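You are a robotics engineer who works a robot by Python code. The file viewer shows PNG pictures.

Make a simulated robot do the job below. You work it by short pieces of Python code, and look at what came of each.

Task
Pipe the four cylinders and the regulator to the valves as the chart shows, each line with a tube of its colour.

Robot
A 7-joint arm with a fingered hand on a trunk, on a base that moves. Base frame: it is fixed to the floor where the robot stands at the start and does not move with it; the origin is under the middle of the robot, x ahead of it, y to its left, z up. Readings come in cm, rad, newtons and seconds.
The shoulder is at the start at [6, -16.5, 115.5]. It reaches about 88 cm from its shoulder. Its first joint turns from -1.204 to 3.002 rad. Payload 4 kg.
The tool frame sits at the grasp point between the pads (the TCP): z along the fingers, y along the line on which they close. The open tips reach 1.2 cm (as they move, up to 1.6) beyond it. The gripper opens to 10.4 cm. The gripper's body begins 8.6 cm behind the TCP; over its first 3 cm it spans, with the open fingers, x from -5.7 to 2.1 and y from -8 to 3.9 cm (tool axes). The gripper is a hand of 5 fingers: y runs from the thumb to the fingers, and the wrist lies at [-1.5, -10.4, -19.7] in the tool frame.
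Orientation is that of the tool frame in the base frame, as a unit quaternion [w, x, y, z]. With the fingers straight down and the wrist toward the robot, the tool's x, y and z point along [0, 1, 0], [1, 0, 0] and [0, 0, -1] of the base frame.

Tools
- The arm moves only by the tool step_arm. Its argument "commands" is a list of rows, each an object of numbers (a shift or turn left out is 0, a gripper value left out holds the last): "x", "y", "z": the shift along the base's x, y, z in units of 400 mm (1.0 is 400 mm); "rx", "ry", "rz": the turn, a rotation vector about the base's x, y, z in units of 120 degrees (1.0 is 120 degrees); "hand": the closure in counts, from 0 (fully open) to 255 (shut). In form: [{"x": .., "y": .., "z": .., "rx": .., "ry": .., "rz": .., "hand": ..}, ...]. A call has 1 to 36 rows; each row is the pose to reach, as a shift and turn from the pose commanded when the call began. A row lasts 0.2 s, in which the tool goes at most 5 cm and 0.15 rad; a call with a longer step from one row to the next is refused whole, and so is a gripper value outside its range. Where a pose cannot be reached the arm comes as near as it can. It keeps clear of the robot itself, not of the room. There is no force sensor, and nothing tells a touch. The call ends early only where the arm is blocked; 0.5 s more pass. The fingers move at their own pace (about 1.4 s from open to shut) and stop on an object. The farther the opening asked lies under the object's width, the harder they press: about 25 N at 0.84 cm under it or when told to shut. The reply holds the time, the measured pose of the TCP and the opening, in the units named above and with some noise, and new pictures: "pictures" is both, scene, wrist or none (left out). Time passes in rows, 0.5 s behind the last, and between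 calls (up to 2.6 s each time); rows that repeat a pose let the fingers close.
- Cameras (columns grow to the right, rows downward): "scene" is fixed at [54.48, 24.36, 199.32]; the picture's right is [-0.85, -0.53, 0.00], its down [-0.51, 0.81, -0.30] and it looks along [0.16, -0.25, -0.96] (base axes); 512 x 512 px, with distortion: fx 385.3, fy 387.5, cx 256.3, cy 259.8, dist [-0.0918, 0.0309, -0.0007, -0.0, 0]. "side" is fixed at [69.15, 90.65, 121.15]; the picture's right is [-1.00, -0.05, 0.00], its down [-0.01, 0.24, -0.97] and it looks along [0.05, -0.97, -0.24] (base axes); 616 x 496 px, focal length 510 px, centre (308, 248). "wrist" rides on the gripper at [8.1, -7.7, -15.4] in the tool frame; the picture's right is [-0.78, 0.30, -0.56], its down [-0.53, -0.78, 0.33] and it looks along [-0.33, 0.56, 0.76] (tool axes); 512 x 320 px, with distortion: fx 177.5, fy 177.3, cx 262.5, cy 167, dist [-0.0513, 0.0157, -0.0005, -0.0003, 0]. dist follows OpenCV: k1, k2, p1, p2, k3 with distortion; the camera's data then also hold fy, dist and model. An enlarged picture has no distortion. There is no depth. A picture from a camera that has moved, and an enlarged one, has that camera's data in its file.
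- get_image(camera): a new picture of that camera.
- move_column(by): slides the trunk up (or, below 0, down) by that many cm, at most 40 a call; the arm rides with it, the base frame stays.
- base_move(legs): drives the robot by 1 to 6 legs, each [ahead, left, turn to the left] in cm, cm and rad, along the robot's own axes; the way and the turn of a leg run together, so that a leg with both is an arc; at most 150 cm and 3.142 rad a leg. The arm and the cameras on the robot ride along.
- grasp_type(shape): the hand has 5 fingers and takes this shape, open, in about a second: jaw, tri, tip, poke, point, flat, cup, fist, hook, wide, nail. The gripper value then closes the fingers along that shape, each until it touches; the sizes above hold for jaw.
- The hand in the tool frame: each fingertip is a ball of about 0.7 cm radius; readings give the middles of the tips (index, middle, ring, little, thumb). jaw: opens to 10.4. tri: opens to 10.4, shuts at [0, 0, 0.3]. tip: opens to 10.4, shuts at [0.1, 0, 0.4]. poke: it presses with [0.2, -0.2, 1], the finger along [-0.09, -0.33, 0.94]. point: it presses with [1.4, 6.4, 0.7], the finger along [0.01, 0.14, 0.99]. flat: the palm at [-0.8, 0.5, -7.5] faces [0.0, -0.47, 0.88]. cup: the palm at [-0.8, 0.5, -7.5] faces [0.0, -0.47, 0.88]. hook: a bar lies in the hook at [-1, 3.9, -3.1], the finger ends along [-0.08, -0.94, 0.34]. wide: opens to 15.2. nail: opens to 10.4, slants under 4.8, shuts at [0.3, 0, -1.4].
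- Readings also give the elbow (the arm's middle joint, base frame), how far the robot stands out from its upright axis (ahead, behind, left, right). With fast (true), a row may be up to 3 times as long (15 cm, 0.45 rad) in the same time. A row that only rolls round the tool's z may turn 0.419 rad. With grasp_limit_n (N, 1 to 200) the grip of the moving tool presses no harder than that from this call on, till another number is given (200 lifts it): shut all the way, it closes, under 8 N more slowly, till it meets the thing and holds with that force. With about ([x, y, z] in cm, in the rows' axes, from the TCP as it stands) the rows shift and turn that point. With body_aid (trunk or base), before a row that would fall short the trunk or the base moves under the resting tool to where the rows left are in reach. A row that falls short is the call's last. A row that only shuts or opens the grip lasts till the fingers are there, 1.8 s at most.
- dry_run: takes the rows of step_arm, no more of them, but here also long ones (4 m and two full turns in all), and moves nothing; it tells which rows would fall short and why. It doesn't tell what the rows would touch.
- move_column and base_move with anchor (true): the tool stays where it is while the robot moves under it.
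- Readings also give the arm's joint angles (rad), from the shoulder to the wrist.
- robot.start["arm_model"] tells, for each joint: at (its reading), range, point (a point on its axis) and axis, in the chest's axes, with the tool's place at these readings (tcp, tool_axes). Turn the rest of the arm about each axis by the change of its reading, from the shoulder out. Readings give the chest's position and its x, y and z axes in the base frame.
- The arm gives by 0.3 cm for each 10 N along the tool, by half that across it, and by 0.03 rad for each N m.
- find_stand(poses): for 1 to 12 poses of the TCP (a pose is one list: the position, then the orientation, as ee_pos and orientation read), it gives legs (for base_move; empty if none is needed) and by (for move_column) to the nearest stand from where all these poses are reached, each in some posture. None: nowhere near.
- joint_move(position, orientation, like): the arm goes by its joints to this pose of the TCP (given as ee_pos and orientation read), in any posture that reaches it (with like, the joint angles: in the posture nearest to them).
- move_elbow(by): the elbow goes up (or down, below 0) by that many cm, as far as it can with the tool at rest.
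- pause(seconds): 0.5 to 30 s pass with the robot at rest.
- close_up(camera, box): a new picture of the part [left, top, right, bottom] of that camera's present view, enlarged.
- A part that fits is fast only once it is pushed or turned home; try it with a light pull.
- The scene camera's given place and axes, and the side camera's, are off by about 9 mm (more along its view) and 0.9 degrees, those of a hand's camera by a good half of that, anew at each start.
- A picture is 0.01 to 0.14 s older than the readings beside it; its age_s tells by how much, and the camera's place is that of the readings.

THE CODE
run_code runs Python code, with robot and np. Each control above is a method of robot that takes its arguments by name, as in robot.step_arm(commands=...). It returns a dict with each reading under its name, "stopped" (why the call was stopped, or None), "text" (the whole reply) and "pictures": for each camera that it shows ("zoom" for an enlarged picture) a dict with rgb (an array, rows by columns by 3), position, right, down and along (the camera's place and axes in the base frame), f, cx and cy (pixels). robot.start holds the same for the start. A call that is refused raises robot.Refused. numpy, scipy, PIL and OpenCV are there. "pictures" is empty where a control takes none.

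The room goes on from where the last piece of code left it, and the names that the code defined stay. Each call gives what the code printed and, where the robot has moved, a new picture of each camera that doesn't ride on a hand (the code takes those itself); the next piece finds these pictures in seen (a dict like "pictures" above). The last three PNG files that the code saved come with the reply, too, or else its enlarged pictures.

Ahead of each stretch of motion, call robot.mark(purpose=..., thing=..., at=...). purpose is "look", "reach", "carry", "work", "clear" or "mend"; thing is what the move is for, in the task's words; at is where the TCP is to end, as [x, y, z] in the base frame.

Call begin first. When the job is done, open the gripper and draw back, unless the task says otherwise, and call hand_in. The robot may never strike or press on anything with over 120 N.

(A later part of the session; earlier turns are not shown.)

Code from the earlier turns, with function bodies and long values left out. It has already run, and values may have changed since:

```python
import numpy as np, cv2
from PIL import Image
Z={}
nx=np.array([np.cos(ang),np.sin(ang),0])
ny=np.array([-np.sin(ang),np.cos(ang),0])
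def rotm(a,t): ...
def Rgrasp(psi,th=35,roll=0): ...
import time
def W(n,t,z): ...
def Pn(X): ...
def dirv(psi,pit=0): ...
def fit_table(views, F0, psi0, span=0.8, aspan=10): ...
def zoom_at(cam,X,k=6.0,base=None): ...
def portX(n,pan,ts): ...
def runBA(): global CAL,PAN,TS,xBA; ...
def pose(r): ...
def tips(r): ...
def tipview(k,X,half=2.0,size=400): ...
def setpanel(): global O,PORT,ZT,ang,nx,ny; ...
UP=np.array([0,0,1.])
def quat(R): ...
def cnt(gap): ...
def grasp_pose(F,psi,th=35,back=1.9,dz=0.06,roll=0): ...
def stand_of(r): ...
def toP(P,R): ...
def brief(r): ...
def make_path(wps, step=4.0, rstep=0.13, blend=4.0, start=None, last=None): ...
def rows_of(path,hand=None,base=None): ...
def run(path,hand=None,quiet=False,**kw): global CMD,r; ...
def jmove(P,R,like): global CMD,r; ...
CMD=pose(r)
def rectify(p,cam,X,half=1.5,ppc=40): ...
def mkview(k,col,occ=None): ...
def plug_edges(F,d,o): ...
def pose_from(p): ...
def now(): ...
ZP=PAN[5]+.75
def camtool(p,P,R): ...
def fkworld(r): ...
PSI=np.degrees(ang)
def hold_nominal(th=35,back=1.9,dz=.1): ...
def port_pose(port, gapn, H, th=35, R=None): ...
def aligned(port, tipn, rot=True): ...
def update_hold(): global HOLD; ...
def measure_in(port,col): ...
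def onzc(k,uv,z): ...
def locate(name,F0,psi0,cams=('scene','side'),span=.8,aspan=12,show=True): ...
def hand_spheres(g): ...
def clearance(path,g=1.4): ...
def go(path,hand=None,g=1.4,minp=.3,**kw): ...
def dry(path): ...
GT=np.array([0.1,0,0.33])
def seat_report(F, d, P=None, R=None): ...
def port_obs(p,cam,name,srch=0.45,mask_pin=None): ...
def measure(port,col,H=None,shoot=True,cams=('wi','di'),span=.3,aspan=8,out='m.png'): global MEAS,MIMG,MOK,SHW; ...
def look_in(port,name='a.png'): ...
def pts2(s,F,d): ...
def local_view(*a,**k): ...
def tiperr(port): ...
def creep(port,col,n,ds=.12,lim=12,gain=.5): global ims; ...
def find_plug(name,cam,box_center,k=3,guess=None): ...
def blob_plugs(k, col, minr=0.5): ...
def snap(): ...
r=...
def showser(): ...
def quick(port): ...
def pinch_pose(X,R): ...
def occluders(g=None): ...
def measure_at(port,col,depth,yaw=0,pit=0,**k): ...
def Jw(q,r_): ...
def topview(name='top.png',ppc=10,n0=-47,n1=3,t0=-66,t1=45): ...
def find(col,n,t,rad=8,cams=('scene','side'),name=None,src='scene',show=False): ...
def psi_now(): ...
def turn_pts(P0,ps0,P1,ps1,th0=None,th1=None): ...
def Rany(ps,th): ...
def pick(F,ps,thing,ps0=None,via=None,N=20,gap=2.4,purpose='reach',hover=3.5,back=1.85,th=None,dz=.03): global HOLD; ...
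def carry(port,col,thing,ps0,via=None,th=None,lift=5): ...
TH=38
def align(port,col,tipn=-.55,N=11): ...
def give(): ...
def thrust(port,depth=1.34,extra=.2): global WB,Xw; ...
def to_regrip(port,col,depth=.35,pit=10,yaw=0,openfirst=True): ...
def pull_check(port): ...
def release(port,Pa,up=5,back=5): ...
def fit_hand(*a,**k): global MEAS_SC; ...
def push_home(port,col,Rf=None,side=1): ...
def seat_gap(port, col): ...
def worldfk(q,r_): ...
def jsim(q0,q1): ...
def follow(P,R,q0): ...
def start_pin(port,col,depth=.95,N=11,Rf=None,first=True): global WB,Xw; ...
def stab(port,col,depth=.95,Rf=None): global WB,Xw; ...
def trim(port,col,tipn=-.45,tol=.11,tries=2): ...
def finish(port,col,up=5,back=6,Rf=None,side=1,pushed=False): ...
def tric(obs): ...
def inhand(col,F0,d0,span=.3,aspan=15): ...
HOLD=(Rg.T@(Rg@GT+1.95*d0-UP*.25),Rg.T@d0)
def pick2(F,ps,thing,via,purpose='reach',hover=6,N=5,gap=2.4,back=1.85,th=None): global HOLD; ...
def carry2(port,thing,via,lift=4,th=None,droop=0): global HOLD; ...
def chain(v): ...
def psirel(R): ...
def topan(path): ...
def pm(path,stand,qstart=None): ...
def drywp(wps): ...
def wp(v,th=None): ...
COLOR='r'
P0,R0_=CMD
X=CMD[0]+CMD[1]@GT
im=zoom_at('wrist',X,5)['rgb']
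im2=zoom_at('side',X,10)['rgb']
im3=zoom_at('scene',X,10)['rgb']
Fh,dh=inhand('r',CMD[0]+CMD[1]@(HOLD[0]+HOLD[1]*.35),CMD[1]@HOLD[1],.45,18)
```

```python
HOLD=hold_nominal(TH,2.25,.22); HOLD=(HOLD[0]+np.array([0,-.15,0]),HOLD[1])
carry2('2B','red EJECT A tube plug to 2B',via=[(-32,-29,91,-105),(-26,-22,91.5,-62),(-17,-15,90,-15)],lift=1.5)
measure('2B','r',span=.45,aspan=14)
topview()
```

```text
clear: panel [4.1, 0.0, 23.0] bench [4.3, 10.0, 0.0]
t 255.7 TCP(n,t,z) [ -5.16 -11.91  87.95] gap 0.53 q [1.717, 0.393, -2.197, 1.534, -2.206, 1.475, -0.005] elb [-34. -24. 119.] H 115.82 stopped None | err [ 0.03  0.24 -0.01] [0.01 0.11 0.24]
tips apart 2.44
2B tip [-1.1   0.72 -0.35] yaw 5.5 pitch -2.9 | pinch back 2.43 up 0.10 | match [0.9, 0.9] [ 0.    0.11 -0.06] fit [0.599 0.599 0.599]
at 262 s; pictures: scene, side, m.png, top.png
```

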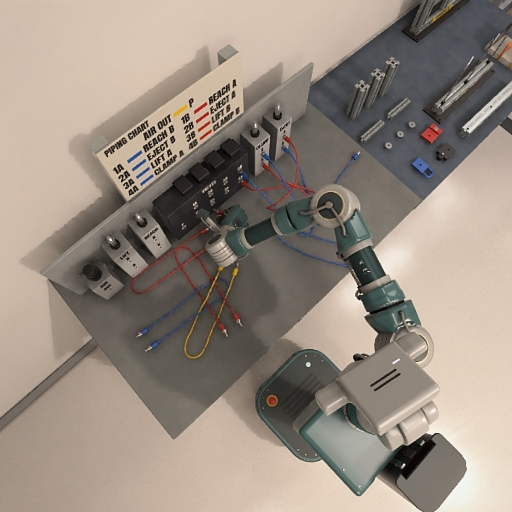

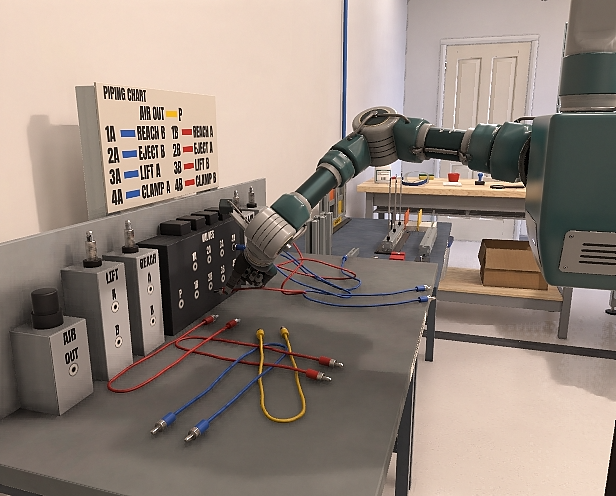

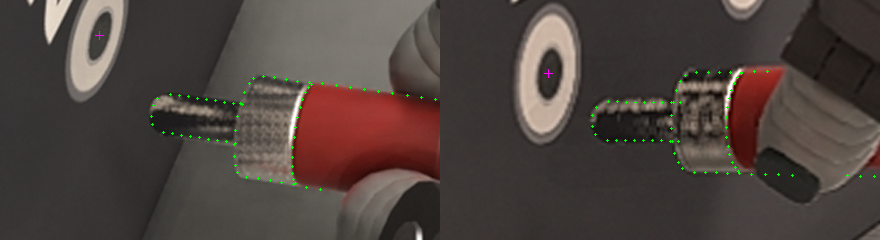

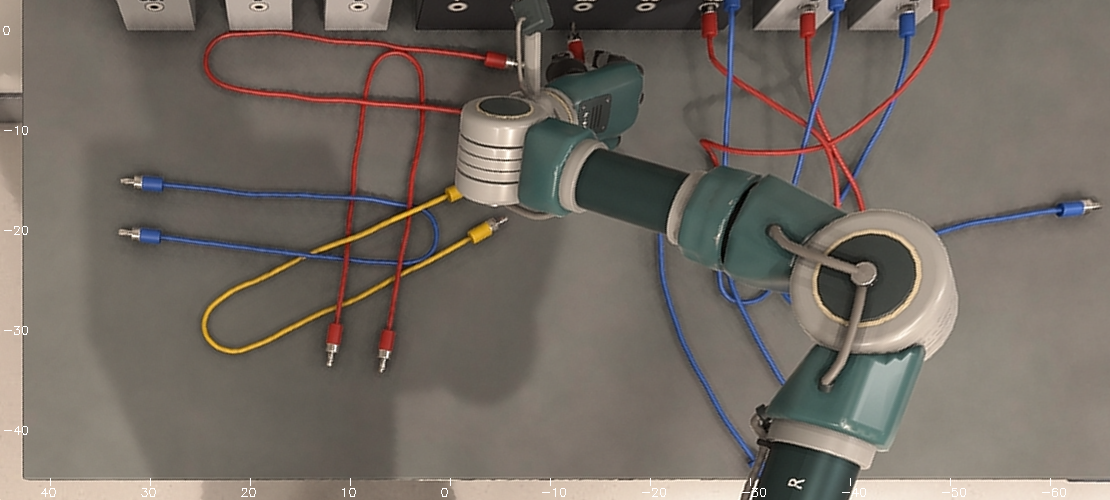

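```python
ok=start_pin('2B','r',N=9,first=False); print(ok)
```

```text
2B tip [-0.47  0.34  0.25] yaw 1.6 pitch 8.4 | pinch back 2.52 up 0.45 | match [0.92, 0.87] [-0.05  0.08 -0.06] fit [0.096 0.096 0.096]
False
at 265 s; pictures: scene, side, a.png
```

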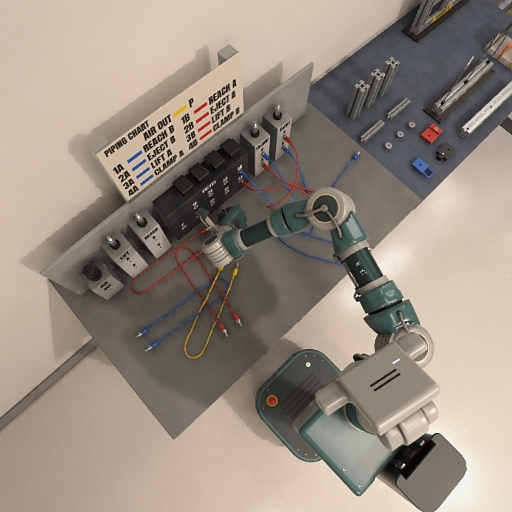

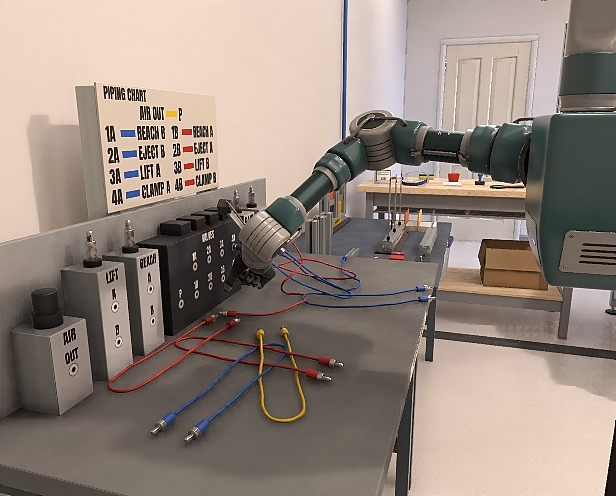

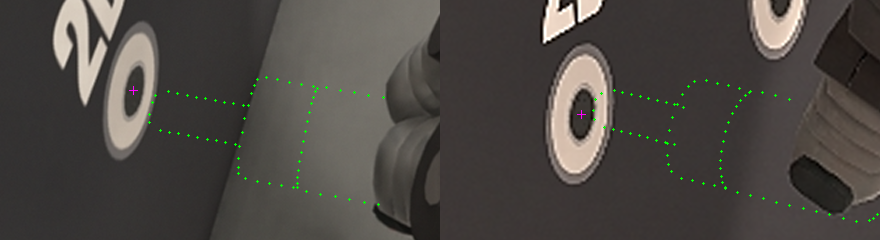

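```python
a_=zoom_at('side',W(-5,-8,ZP),5)['rgb']; b_=zoom_at('wrist',W(-5,-9,ZP),2)['rgb']; c_=zoom_at('scene',W(-5,-9,ZP),6)['rgb']
Image.fromarray(a_).save('a.png'); Image.fromarray(b_).resize((1024,640)).save('b.png'); Image.fromarray(c_).save('c.png')
```

```text
at 268 s; pictures: a.png, b.png, c.png
```

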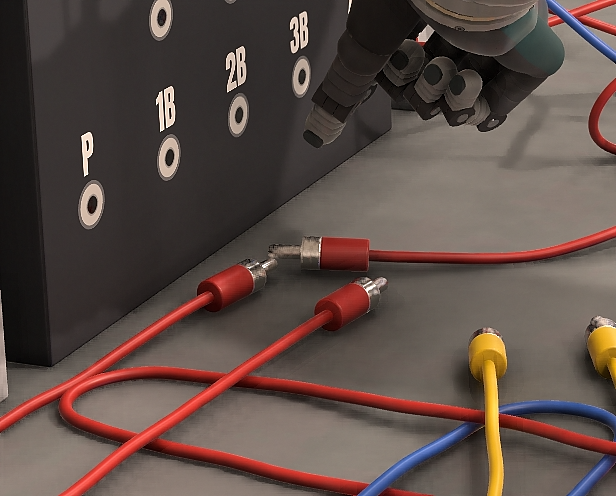

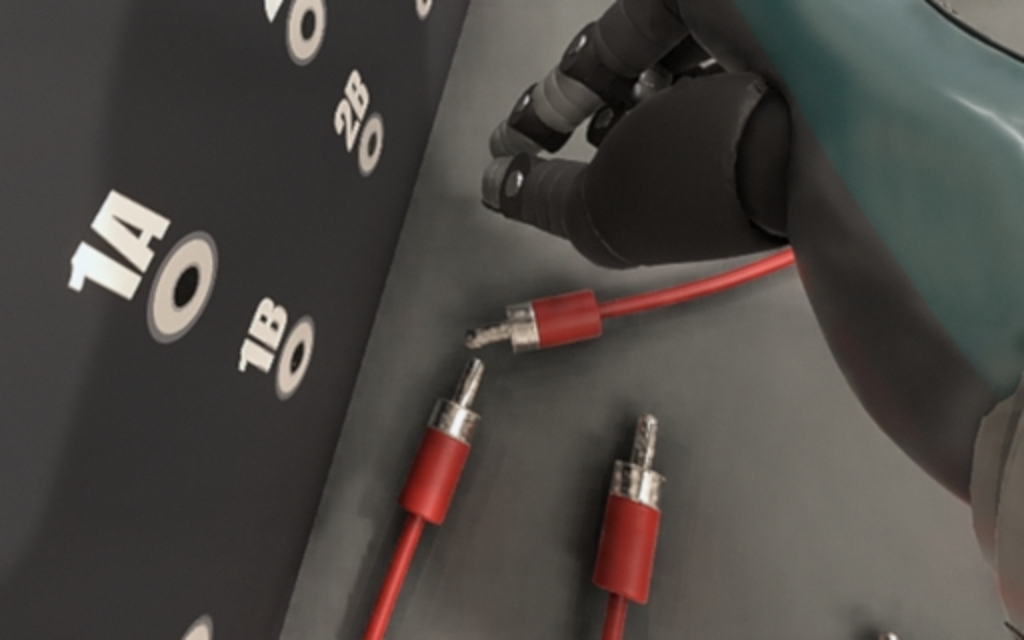

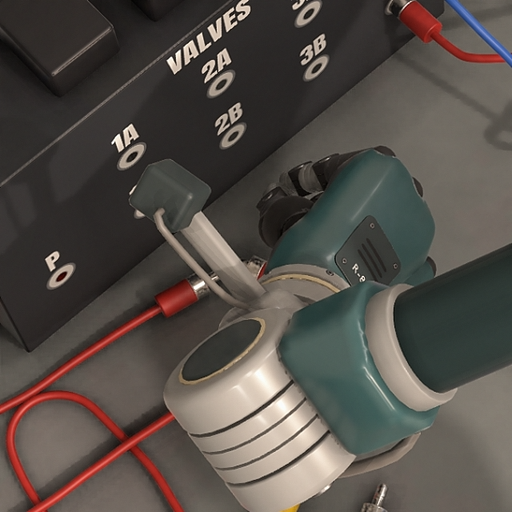

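```python
F,ps=find('r',-4.7,-9.3,3,name='R3b',cams=('wrist','side'),src='wrist',show=True)
Pg,Rg=grasp_pose(F,ps,TH,1.75,.03); print(Pn(Pg),ps-PSI)
p_=make_path([(Pg+UP*3,Rg),(Pg+UP*.8,Rg)],step=3.6,rstep=.135,blend=4)+[(Pg,Rg)]
clearance(p_,2.4); print(dry(p_)[:200])
```

```text
found [([-4.4, -8.7], 21, np.float64(0.33))]
R3b [-4.45 -8.71 82.64] psi 22.6 score 0.32
[-6.321 -9.489 82.87 ] 22.60447038172103
clear: panel [3.8, 4.0, 0.0] bench [0.8, 10.0, 7.0]
every row is in reach
fingertips at the last pose, as now bent (base frame): [[90.1, -10.2, 82.7], [85.9, -9.9, 86.2], [84.1, -9.9, 85.9], [82.8, -9.9, 85.7], [89.7, -9.2, 82.6]]
at 274 s; pictures: scene, side, l.png
```

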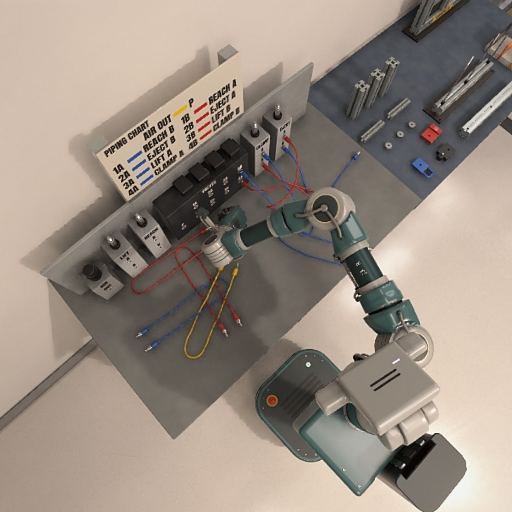

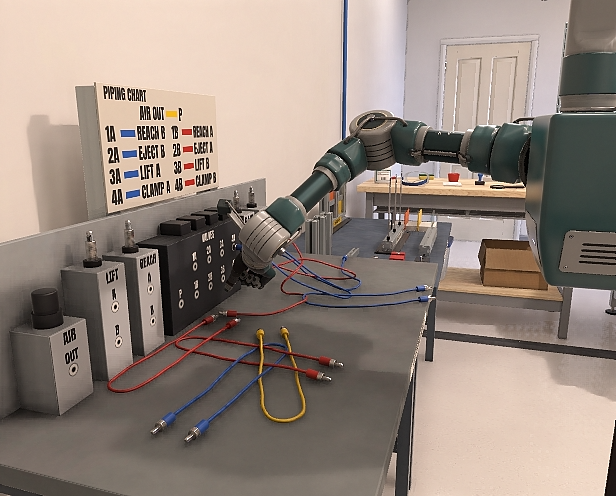

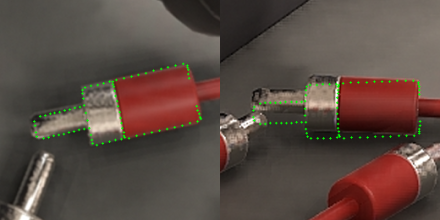

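```python
def pick3(F,ps,thing,via,purpose='reach',hover=6,N=5,gap=2.4,back=1.8,th=None,pre=(),minp=.3,skew=0):
    global HOLD
    th=TH if th is None else th; Pg,Rg=grasp_pose(F,ps,th,back=back,dz=.03)
    if skew:
        C=Pg+Rg@GT; Q=rotm([0,0,1],np.radians(skew)); Rg=Q@Rg; Pg=C-Rg@GT
    robot.mark(purpose=purpose,thing=thing,at=Pg.round(1).tolist())
    path=make_path(list(pre)+[(W(*v[:3]),Rgrasp(PSI+v[3],th)) for v in via]+[(Pg+UP*hover,Rg),(Pg+UP*.8,Rg)],step=3.6,rstep=.135,blend=4)+[(Pg+UP*.3,Rg),(Pg,Rg)]
    go(path,cnt(gap),gap,minp=minp); time.sleep(.15)
    return close3(F,ps,N,back,th)
def close3(F,ps,N=5,back=1.8,th=None):
    global HOLD
    th=TH if th is None else th
    Z['wl']=zoom_at('wrist',F,5); v=mkview('wl',COLOR,occluders()); F3,ps3,s_=fit_table([v],F,ps,.5,8); d=dirv(ps); l=np.cross(UP,d); al,la=(F3-F)@d,(F3-F)@l
    print('at grip: along %.2f left %.2f yaw %.1f score %.2f'%(al,la,ps3-ps,s_))
    if s_<.22 or np.hypot(al,la)>.6 or abs(ps3-ps)>12:
        Image.fromarray(v.draw(F3,dirv(ps3),1.5)).save('l.png'); raise RuntimeError('plug moved')
    T=(CMD[0]+d*(al*.9 if abs(al)>.12 else 0),CMD[1])
    run([T] if abs(al)<=.12 else [T,T],255,grasp_limit_n=N,quiet=True); print('closed',r['fingertips'][0],r['fingertips'][4]); HOLD=hold_nominal(th,back,.25)
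pick3(F,ps,'dropped plug of the red EJECT A tube',via=[],purpose='mend',hover=3.2)
Pp,Rp=port_pose('2B',2.6,HOLD,TH); robot.mark(purpose='carry',thing='red EJECT A tube plug to 2B',at=(Pp+nx*2.6).round(1).tolist())
go(make_path([(CMD[0]+UP*3-nx*.3,CMD[1]),(Pp-nx*1.2,Rp),(Pp-nx*.3,Rp)],step=2.5,rstep=.125,blend=2)+[(Pp,Rp)]); time.sleep(.3); print(r['fingertips'][0],r['fingertips'][4])
measure('2B','r',span=.45,aspan=14)
```

```text
clear: panel [3.8, 4.0, 0.0] bench [0.8, 10.0, 8.0]
t 275.8 TCP(n,t,z) [-6.4  -9.47 83.07] gap 2.4 q [1.679, 0.476, -2.29, 1.665, -2.503, 1.211, -0.07] elb [-35. -27. 118.] H 115.79 stopped None | err [-0.02  0.04  0.2 ] [-0.04 -0.03 -0.03]
at grip: along 0.12 left 0.12 yaw -1.1 score 0.38
closed [0.05, 1.23, 0.5] [0.12, -1.54, 0.4]
clear: panel [3.7, 0.0, 7.0] bench [1.6, 10.0, 0.0]
t 278.5 TCP(n,t,z) [ -4.86 -11.86  87.84] gap 0.52 q [1.702, 0.396, -2.175, 1.513, -2.215, 1.478, -0.021] elb [-34. -24. 119.] H 115.76 stopped None | err [-0.13  0.18 -0.15] [ 0.32 -0.08 -0.02]
[0.07, 0.96, 0.53] [0.11, -1.39, 0.41]
2B tip [-1.4   0.48  0.08] yaw 2.3 pitch 5.6 | pinch back 1.67 up 0.09 | match [0.91, 0.9] [-0.13  0.01 -0.04] fit [0.493 0.493 0.493]
at 279 s; pictures: scene, side, m.png
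```

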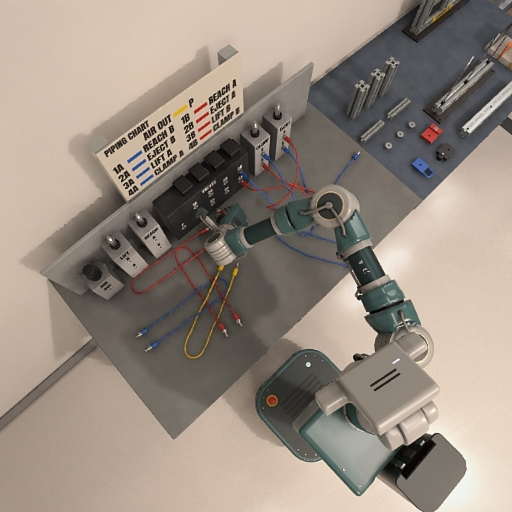

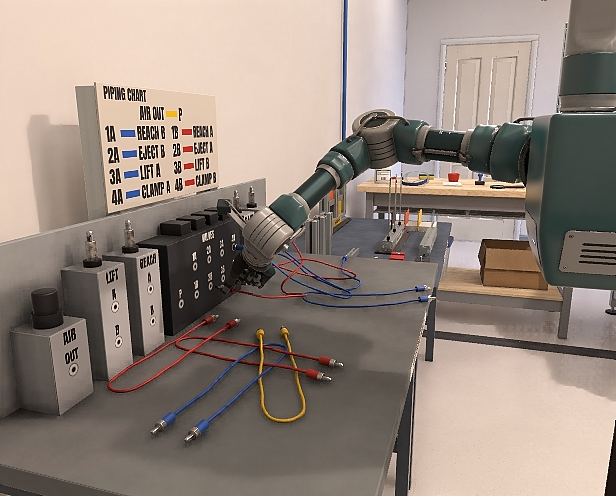

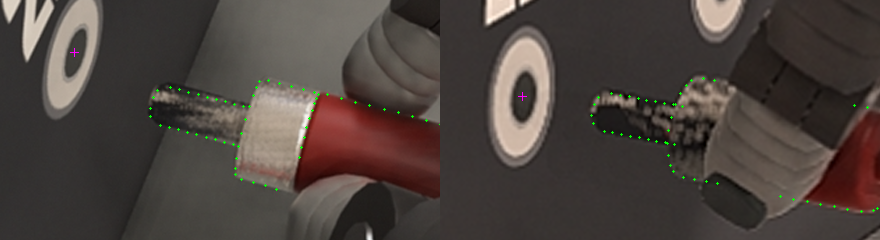

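```python
ok=start_pin('2B','r',first=False); print(ok)
```

```text
2B tip [-0.52 -0.06  0.29] yaw -1.5 pitch 1.5 | pinch back 1.71 up 0.11 | match [0.75, 0.86] [-0.12  0.07 -0.05] fit [0.478 0.477 0.477]
2B tip [-0.31 -0.09  0.11] yaw -1.1 pitch 2.2 | pinch back 1.73 up 0.11 | match [0.78, 0.87] [-0.14  0.12 -0.08] fit [0.502 0.502 0.502]
2B tip [-0.46 -0.1  -0.  ] yaw -0.9 pitch -0.1 | pinch back 1.71 up 0.23 | match [0.72, 0.87] [-0.11  0.02 -0.02] fit [0.455 0.455 0.455]
2B tip [0.58 0.02 0.01] yaw 3.7 pitch 3.9 | pinch back 2.18 up -0.13 | match [0.81, 0.61] [-0.14  0.02 -0.06] fit [0.435 0.435 0.435]
True
at 284 s; pictures: scene, side, a.png
```

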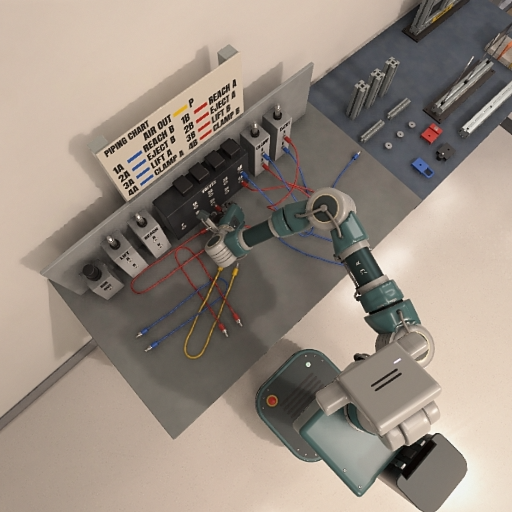

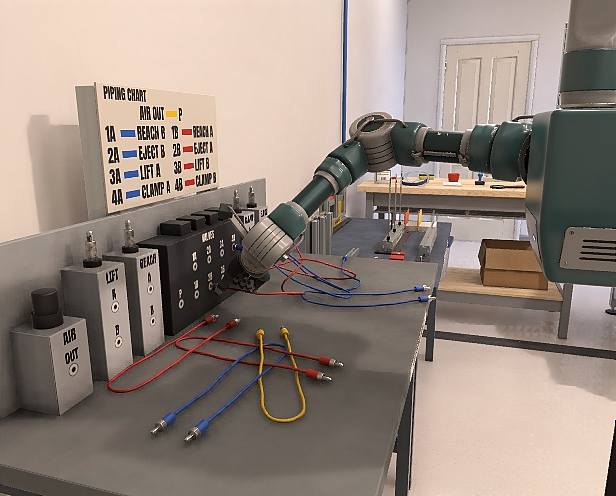

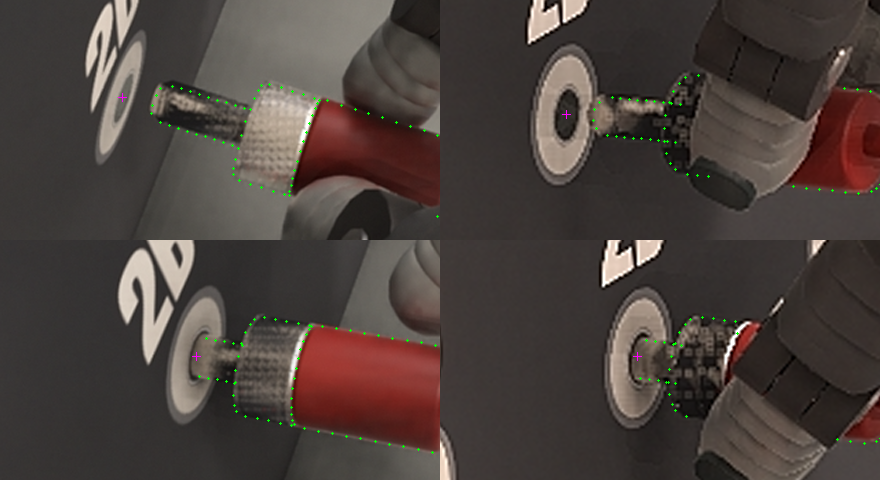

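```python
ok=finish('2B','r',up=6,back=8); print(ok); topview()
```

```text
lead [0.69 0.32 0.23] [0.08, 1.37, 0.35] [-0.18, -0.85, 0.2] err [-0.39 -0.19 -0.25]
2B stand-off -0.01 (edge 0.40)
pull lag [ 0.15  0.08 -0.16]
2B stand-off 0.01 (edge 0.54)
2B stand-off 0.03 (edge 0.83)
True
at 290 s; pictures: scene, side, a.png, top.png
```

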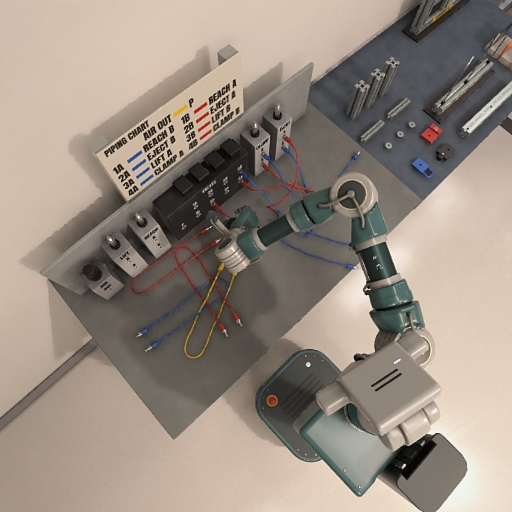

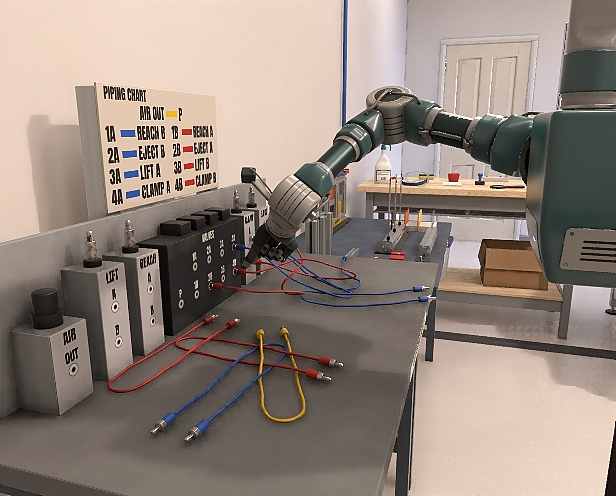

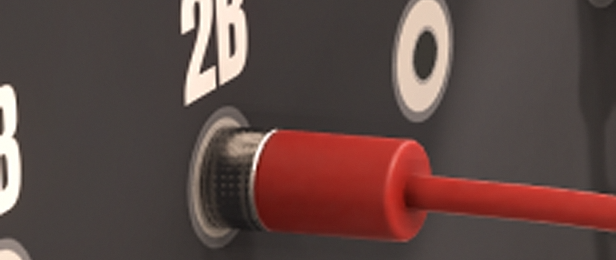

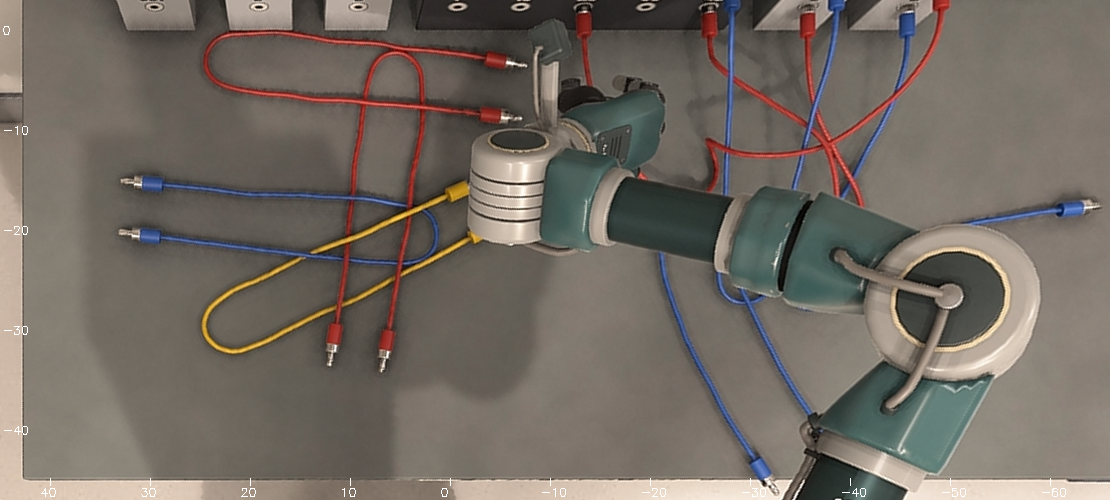

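```python
F1,ps1=find('r',-3.3,-6,2.5,name='R1a',cams=('wrist','side'),src='wrist')
F2,ps2=find('r',-8.7,-5.5,2.5,name='R1b',cams=('scene','side'),src='scene')
import io,contextlib
def clr(path,g=2.4):
    with contextlib.redirect_stdout(io.StringIO()) as s_: v=clearance(path,g)
    return s_.getvalue().strip()
def gpose(F,ps,th,skew=0,rho=0,back=1.8):
    C=F-back*dirv(ps)+UP*(.03+1.4*abs(np.sin(np.radians(rho)))); R=Rgrasp(ps+skew,th,rho); return C-R@GT,R
for th in (38,46):
  for rho in (0,8):
    for sk in (0,15,22,30,38):
        print(th,rho,sk,clr([gpose(F2,ps2,th,sk,rho)],2.6))
```

```text
found [([-3.2, -6.4], -100, np.float64(0.32))]
R1a [-3.26 -6.37 82.64] psi 261.7 score 0.31
found [([-8.9, -5.7], -99, np.float64(0.39))]
R1b [-8.81 -5.74 82.64] psi 262.4 score 0.31
38 0 0 clear: panel [-9.8, 17.0, 0.0] bench [0.8, 10.0, 0.0]
38 0 15 clear: panel [-6.3, 17.0, 0.0] bench [0.8, 10.0, 0.0]
38 0 22 clear: panel [-4.4, 17.0, 0.0] bench [0.8, 10.0, 0.0]
38 0 30 clear: panel [-2.2, 17.0, 0.0] bench [0.8, 10.0, 0.0]
38 0 38 clear: panel [0.2, 17.0, 0.0] bench [0.8, 10.0, 0.0]
38 8 0 clear: panel [-7.7, 17.0, 0.0] bench [0.7, 10.0, 0.0]
38 8 15 clear: panel [-4.1, 17.0, 0.0] bench [0.7, 10.0, 0.0]
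38 8 22 clear: panel [-2.3, 17.0, 0.0] bench [0.7, 10.0, 0.0]
38 8 30 clear: panel [-0.2, 17.0, 0.0] bench [0.7, 10.0, 0.0]
38 8 38 clear: panel [2.0, 17.0, 0.0] bench [0.7, 10.0, 0.0]
46 0 0 clear: panel [-10.1, 17.0, 0.0] bench [-0.2, 10.0, 0.0]
46 0 15 clear: panel [-6.0, 17.0, 0.0] bench [-0.2, 10.0, 0.0]
46 0 22 clear: panel [-3.9, 17.0, 0.0] bench [-0.2, 10.0, 0.0]
46 0 30 clear: panel [-1.4, 17.0, 0.0] bench [-0.2, 10.0, 0.0]
46 0 38 clear: panel [1.2, 17.0, 0.0] bench [-0.2, 10.0, 0.0]
46 8 0 clear: panel [-8.2, 17.0, 0.0] bench [-0.3, 10.0, 0.0]
46 8 15 clear: panel [-4.2, 17.0, 0.0] bench [-0.3, 10.0, 0.0]
46 8 22 clear: panel [-2.1, 17.0, 0.0] bench [-0.3, 10.0, 0.0]
46 8 30 clear: panel [0.3, 17.0, 0.0] bench [-0.3, 10.0, 0.0]
46 8 38 clear: panel [2.8, 17.0, 0.0] bench [-0.3, 10.0, 0.0]
at 290 s; pictures: 809_zoom.png, 810_zoom.png, 811_zoom.png
```

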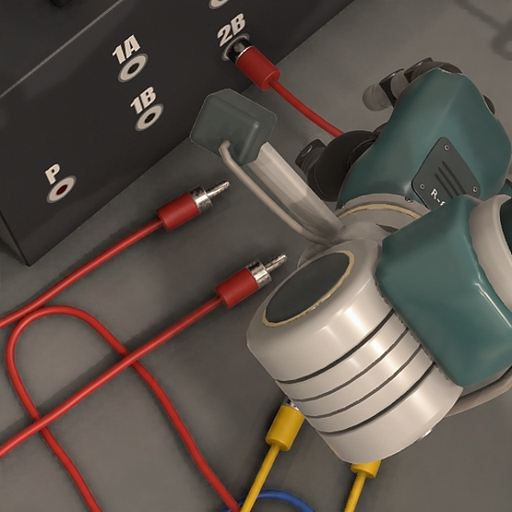

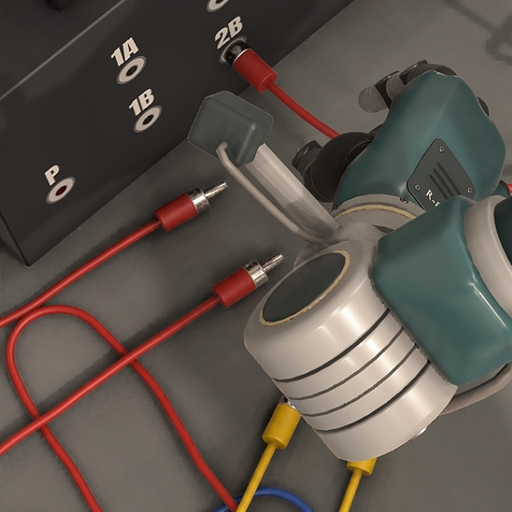

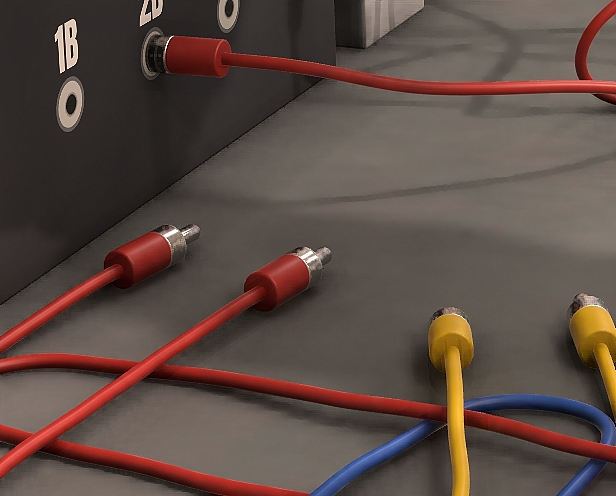

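```python
FY1,psY1=find('y',-15.5,-2,2.5,name='Y1',cams=('side',),src='side') if False else locate('Y1',W(-15.5,-2,ZP),PSI-65,('scene','side'),.8,12,show=False)[:2]
FY2,psY2=locate('Y2',W(-19.3,-4.3,ZP),PSI-55,('scene','side'),.8,12,show=False)[:2]
SEATED=['CLAMPB','4B','CLAMPA','4A','EJECTB','EJECTA','2B']
def obst(loose=()):
    out=[]
    for nm,(F_,ps_) in loose:
        out+=[(nm,F_-dirv(ps_)*s,.7) for s in (.4,1.4,2.4)]+[(nm,F_+dirv(ps_)*1.1,.3)]
    for p_ in SEATED:
        out+=[(p_,PORT[p_]-nx*s,.7) for s in (.5,1.4,2.3)]+[(p_+'tube',PORT[p_]-nx*s-UP*.018*(s-2.8)**2,.25) for s in (3.5,4.5,5.5,6.5,7.5,8.5)]
    return out
def near(path,g,loose=(),skip=()):
    S=hand_spheres(g); C=np.array([c for c,_ in S]); rr=np.array([x for _,x in S]); best={}
    for j,(P,R) in enumerate(path):
        X=P+C@R.T
        for nm,c,q in obst(loose):
            if nm in skip: continue
            dd=np.linalg.norm(X-c,axis=1)-rr-q
            if dd.min()<best.get(nm,(1.5,))[0]: best[nm]=(round(float(dd.min()),1),int(dd.argmin()),j)
    print('near:',best)
def diag_pose(F,ps,th,sk=66,dz=.05):
    R=Rgrasp(ps+sk,th); return F-1.4*dirv(ps)+UP*dz-R@GT,R
LOOSE=[('Y1',(FY1,psY1)),('Y2',(FY2,psY2)),('R1a',(F1,ps1))]
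for th in (20,25,30):
    T=diag_pose(F2,ps2,th); print(th,Pn(T[0]).round(1),clr([T],4.4)); near([T],4.4,LOOSE)
Fd,psd=W(-26,-13.5,ZP),PSI-100
T=diag_pose(Fd,psd,25); near([T],4.4,LOOSE); T=grasp_pose(Fd,psd,38); print(clr([T])); near([T],2.4,LOOSE)
T=grasp_pose(Fd,psd-20,38); print(clr([T])); near([T],2.4,LOOSE)
```

```text
Y1 [-15.51  -2.29  82.64] psi -64.5 score 0.26
Y2 [-19.41  -4.54  82.64] psi -59.7 score 0.28
20 [-8.8 -4.2 83. ] clear: panel [0.2, 18.0, 0.0] bench [1.1, 1.0, 0.0]
near: {}
25 [-8.8 -4.2 82.9] clear: panel [1.5, 18.0, 0.0] bench [1.1, 1.0, 0.0]
near: {'Y1': (1.1, 10, 0)}
30 [-8.8 -4.2 82.9] clear: panel [2.9, 18.0, 0.0] bench [1.1, 1.0, 0.0]
near: {'Y1': (0.5, 10, 0)}
near: {}
clear: panel [6.8, 17.0, 0.0] bench [0.8, 10.0, 0.0]
near: {}
clear: panel [2.9, 17.0, 0.0] bench [0.8, 10.0, 0.0]
near: {}
at 290 s; pictures: 813_zoom.png, 814_zoom.png, 815_zoom.png
```

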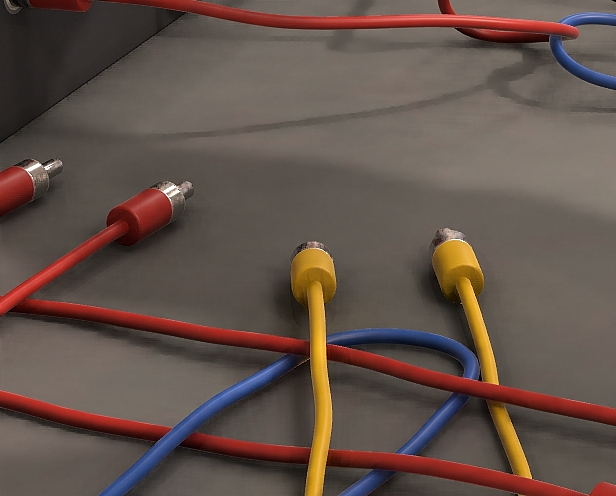

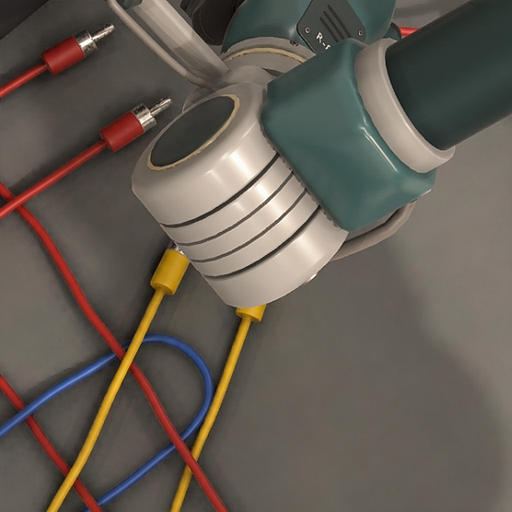

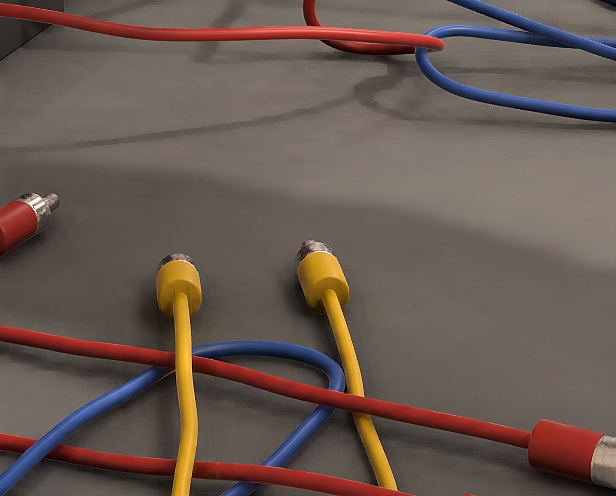

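```python
COLOR='r'
Pg,Rg=diag_pose(F2,ps2,28)
path=make_path([(Pg+UP*6,Rg),(Pg+UP*.8,Rg)],step=3.4,rstep=.13,blend=3.5)+[(Pg+UP*.3,Rg),(Pg,Rg)]
near(path,4.4,LOOSE)
robot.mark(purpose='reach',thing='plug of the red tube that lies along the panel',at=Pg.round(1).tolist())
go(path,cnt(4.3),4.3); time.sleep(.15)
Z['wl']=zoom_at('wrist',F2,4); v=mkview('wl','r',occluders()); F3,ps3,s_=fit_table([v],F2,ps2,.5,8); print((Pn(F3)-Pn(F2)).round(2),ps3-ps2,s_)
P_,R_=now(); t_=np.array(r['fingertips']); d_=dirv(ps3); l_=np.cross(UP,d_)
for i in (0,4):
    X=P_+R_@t_[i]-F3; print('tip',i,'along %.2f left %.2f up %.2f'%(X@d_,X@l_,X[2]))
Image.fromarray(np.hstack([Z['wl']['rgb'],zoom_at('side',F2,8)['rgb'][88:408]])).save('a.png')
```

```text
near: {'Y1': (0.7, 10, 9)}
clear: panel [2.4, 18.0, 5.0] bench [1.1, 1.0, 9.0]
t 292.3 TCP(n,t,z) [-8.94 -4.11 83.26] gap 4.16 q [1.506, 0.024, -2.049, 0.96, -1.803, 1.785, 0.113] elb [-32. -11. 113.] H 116.13 stopped None | err [-0.08  0.14  0.32] [ 0.21 -0.07 -0.04]
[-0.06 -0.14  0.  ] 2.395212515304067 0.3763502880957271
tip 0 along 1.02 left -1.13 up 0.18
tip 4 along -4.18 left 1.22 up 0.24
at 292 s; pictures: scene, side, a.png
```

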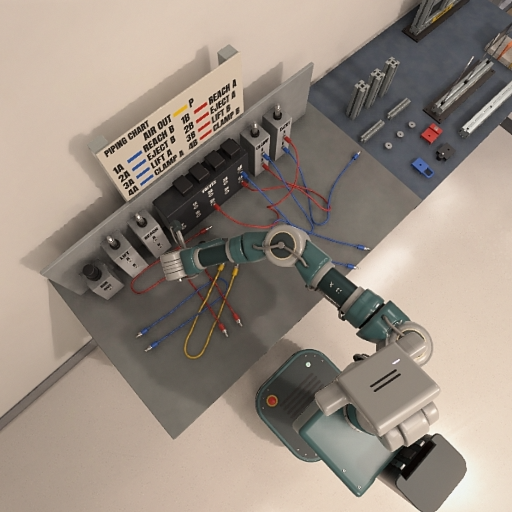

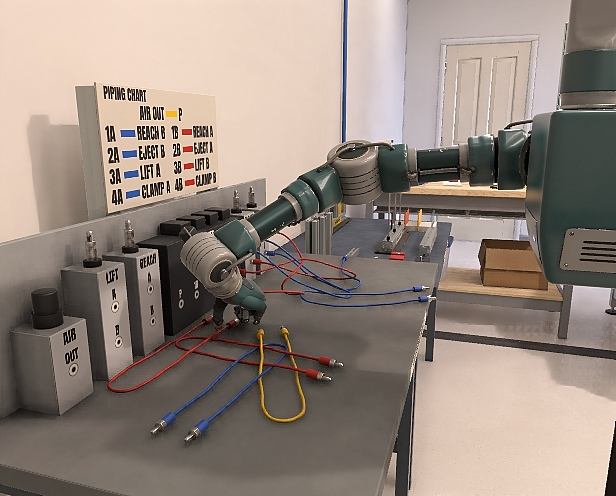

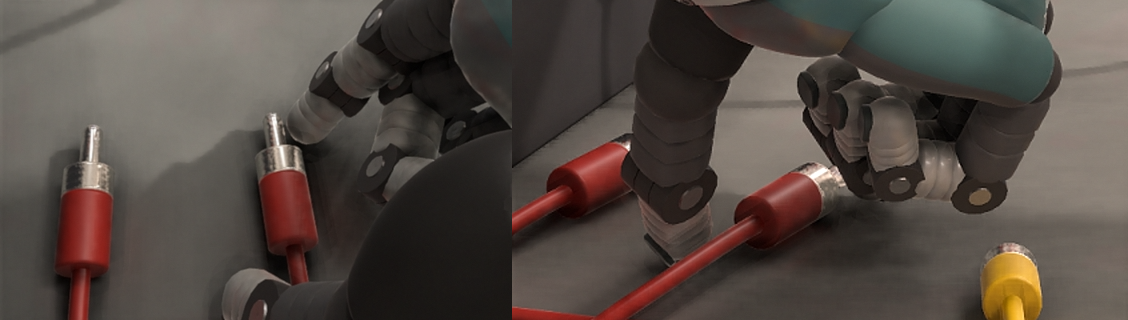

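```python
run([CMD],255,grasp_limit_n=4,quiet=True); print(r['fingertips'][0],r['fingertips'][4])
Image.fromarray(np.hstack([zoom_at('wrist',F2-dirv(ps2),4)['rgb'],zoom_at('side',F2,8)['rgb'][88:408]])).save('a.png')
```

```text
[-0.03, 2.31, 0.48] [0.07, -2.27, 0.24]
at 293 s; pictures: scene, side, a.png
```

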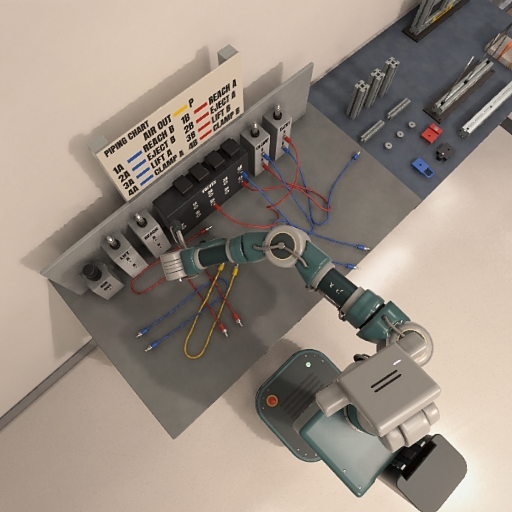

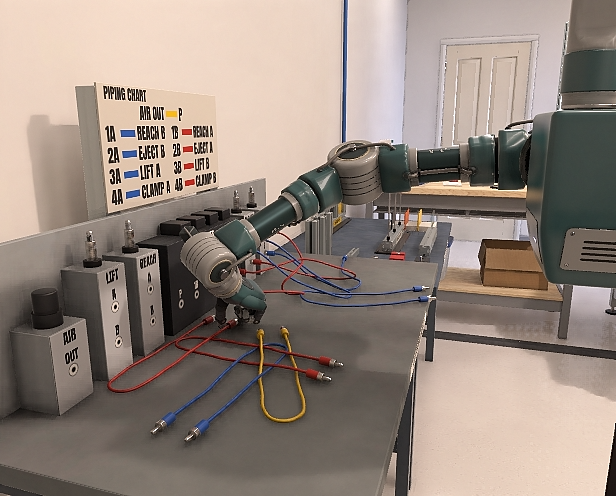

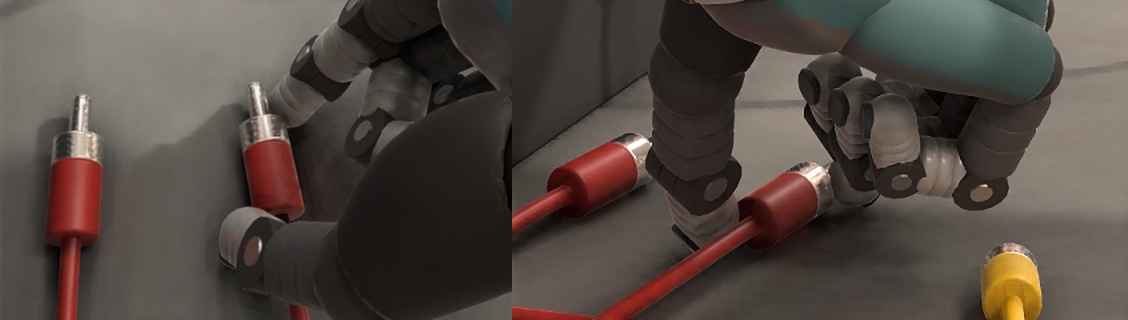

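```python
Fd,psd=W(-26,-13.5,ZP),PSI-104
Pd,Rd=diag_pose(Fd,psd,28,sk=62,dz=.2)
path=make_path([(CMD[0]+UP*3.6-ny*1,CMD[1]),(W(-24.5,-8,86.6),Rd),(Pd+UP*2,Rd),(Pd,Rd)],step=2.8,rstep=.12,blend=3)
near(path,3.2,LOOSE)
robot.mark(purpose='carry',thing='red plug, out from the panel for a square pinch',at=Pd.round(1).tolist())
go(path,None,3.2); time.sleep(.2); print(r['fingertips'][0],r['fingertips'][4])
Image.fromarray(np.hstack([zoom_at('wrist',Fd-dirv(psd),4)['rgb'],zoom_at('side',Fd,6)['rgb'][88:408]])).save('a.png')
```

```text
near: {}
clear: panel [2.4, 18.0, 0.0] bench [1.2, 1.0, 10.0]
t 295.8 TCP(n,t,z) [-25.91 -12.04  83.22] gap 2.27 q [1.546, 0.422, -2.033, 1.765, -1.7, 1.901, 0.719] elb [-34. -25. 114.] H 116.16 stopped None | err [-0.09 -0.04  0.13] [ 0.1   0.03 -0.01]
[0.05, 1.91, 0.4] [-0.05, -2.29, 0.34]
at 296 s; pictures: scene, side, a.png
```

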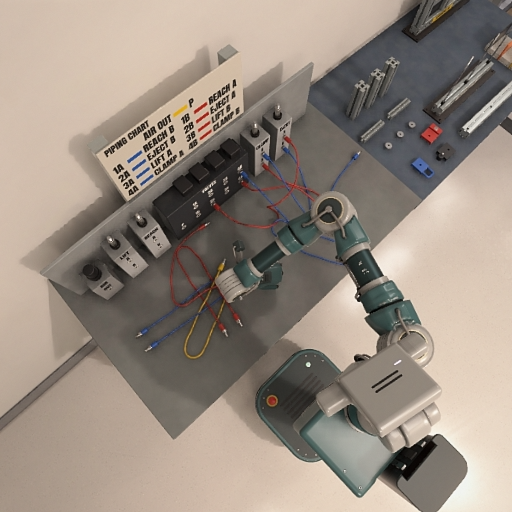

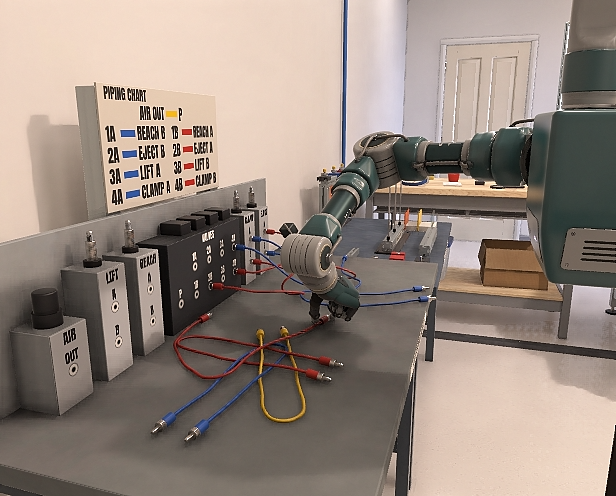

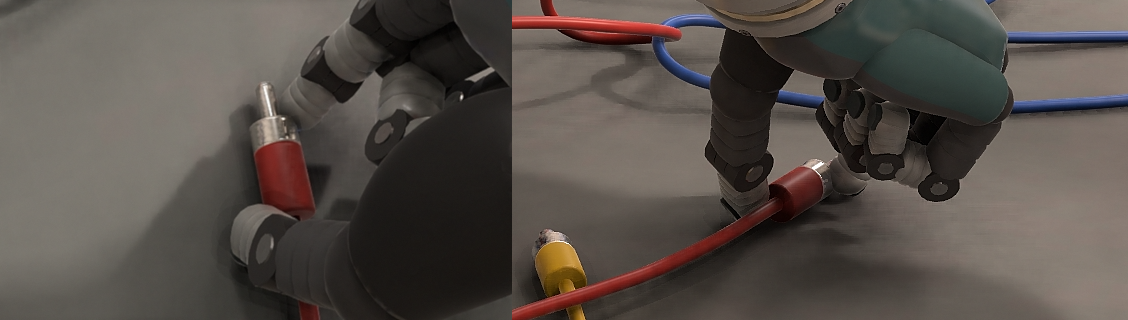

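```python
Fe,pse=locate('R1b',Fd,psd,('wrist','side'),.8,15,show=False)[:2]
Pg,Rg=grasp_pose(Fe,pse,TH,1.8,.03)
robot.mark(purpose='reach',thing='red plug for 3B, square pinch',at=Pg.round(1).tolist())
P0,R0_=CMD
path=[(P0,R0_)]+make_path([(P0+UP*2.6,R0_),(Pg+UP*3,Rg)],step=2.5,rstep=.135,blend=1)
clearance(path,4); print(dry(path)[:40])
n_=len(path); run(path,[cnt(4.2)]*4+[cnt(2.4)]*(n_-4)); time.sleep(.2)
F,ps=find('r',-26,-13.5,4,name='R1b',cams=('wrist','side'),src='wrist',show=True); topview()
```

```text
R1b [-26.05 -13.51  82.64] psi -103.4 score 0.24
clear: panel [6.1, 17.0, 11.0] bench [1.2, 1.0, 0.0]
every row is in reach
fingertips at the 
t 299.4 TCP(n,t,z) [-25.53 -11.48  85.88] gap 2.4 q [1.571, 0.302, -2.093, 1.194, -1.038, 1.918, 1.292] elb [-33. -21. 115.] H 116.16 stopped None | err [ 0.04 -0.    0.01] [-0.01 -0.13 -0.08]
found []
Traceback (most recent call last):
  File "code137", line 8, in <module>
    F,ps=find('r',-26,-13.5,4,name='R1b',cams=('wrist','side'),src='wrist',show=True); topview()
         ~~~~^^^^^^^^^^^^^^^^^^^^^^^^^^^^^^^^^^^^^^^^^^^^^^^^^^^^^^^^^^^^^^^^^^^^^^^^
  File "code74", line 12, in find
    F,ps,ims=locate(name or col.upper()+'x',c[0][1],c[0][2],cams,.2,4,show=False); ps=(ps-PSI+180)%360-180+PSI
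                                            ~^^^
IndexError: list index out of range
at 299 s; pictures: scene, side, 835_zoom.png, 836_zoom.png, 840_zoom.png
```

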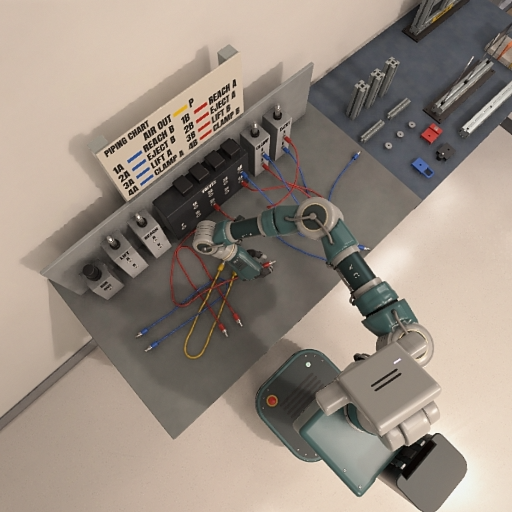

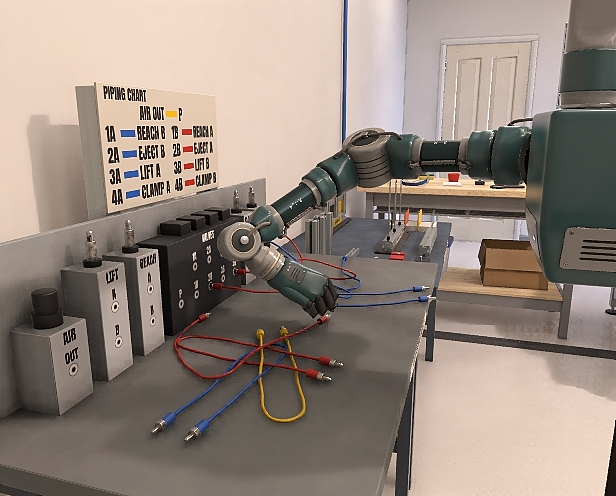

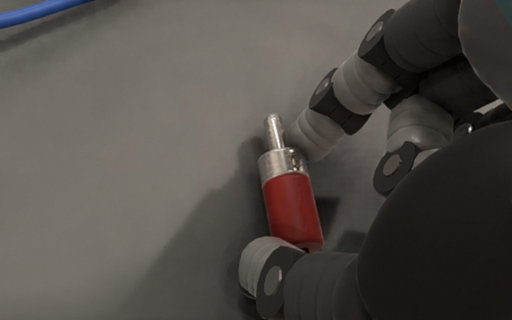

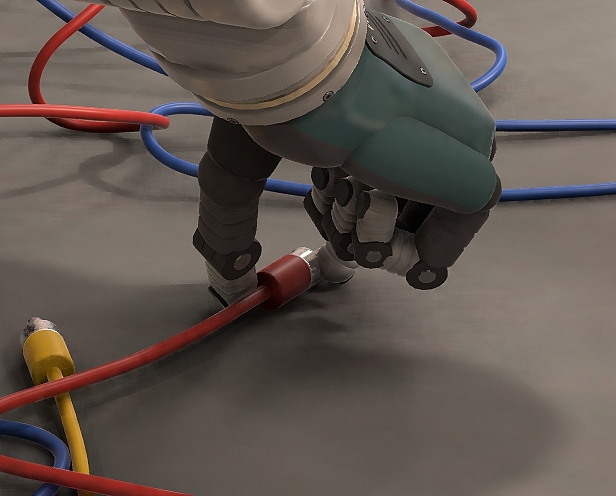

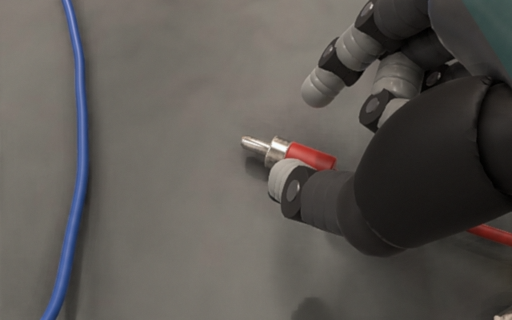

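```python
F,ps,ims=locate('R1b',Fe,pse,('scene','side'),.8,12,show=True); topview()
```

```text
R1b [-25.96 -13.34  82.64] psi -109.1 score 0.33
at 299 s; pictures: l.png, top.png
```

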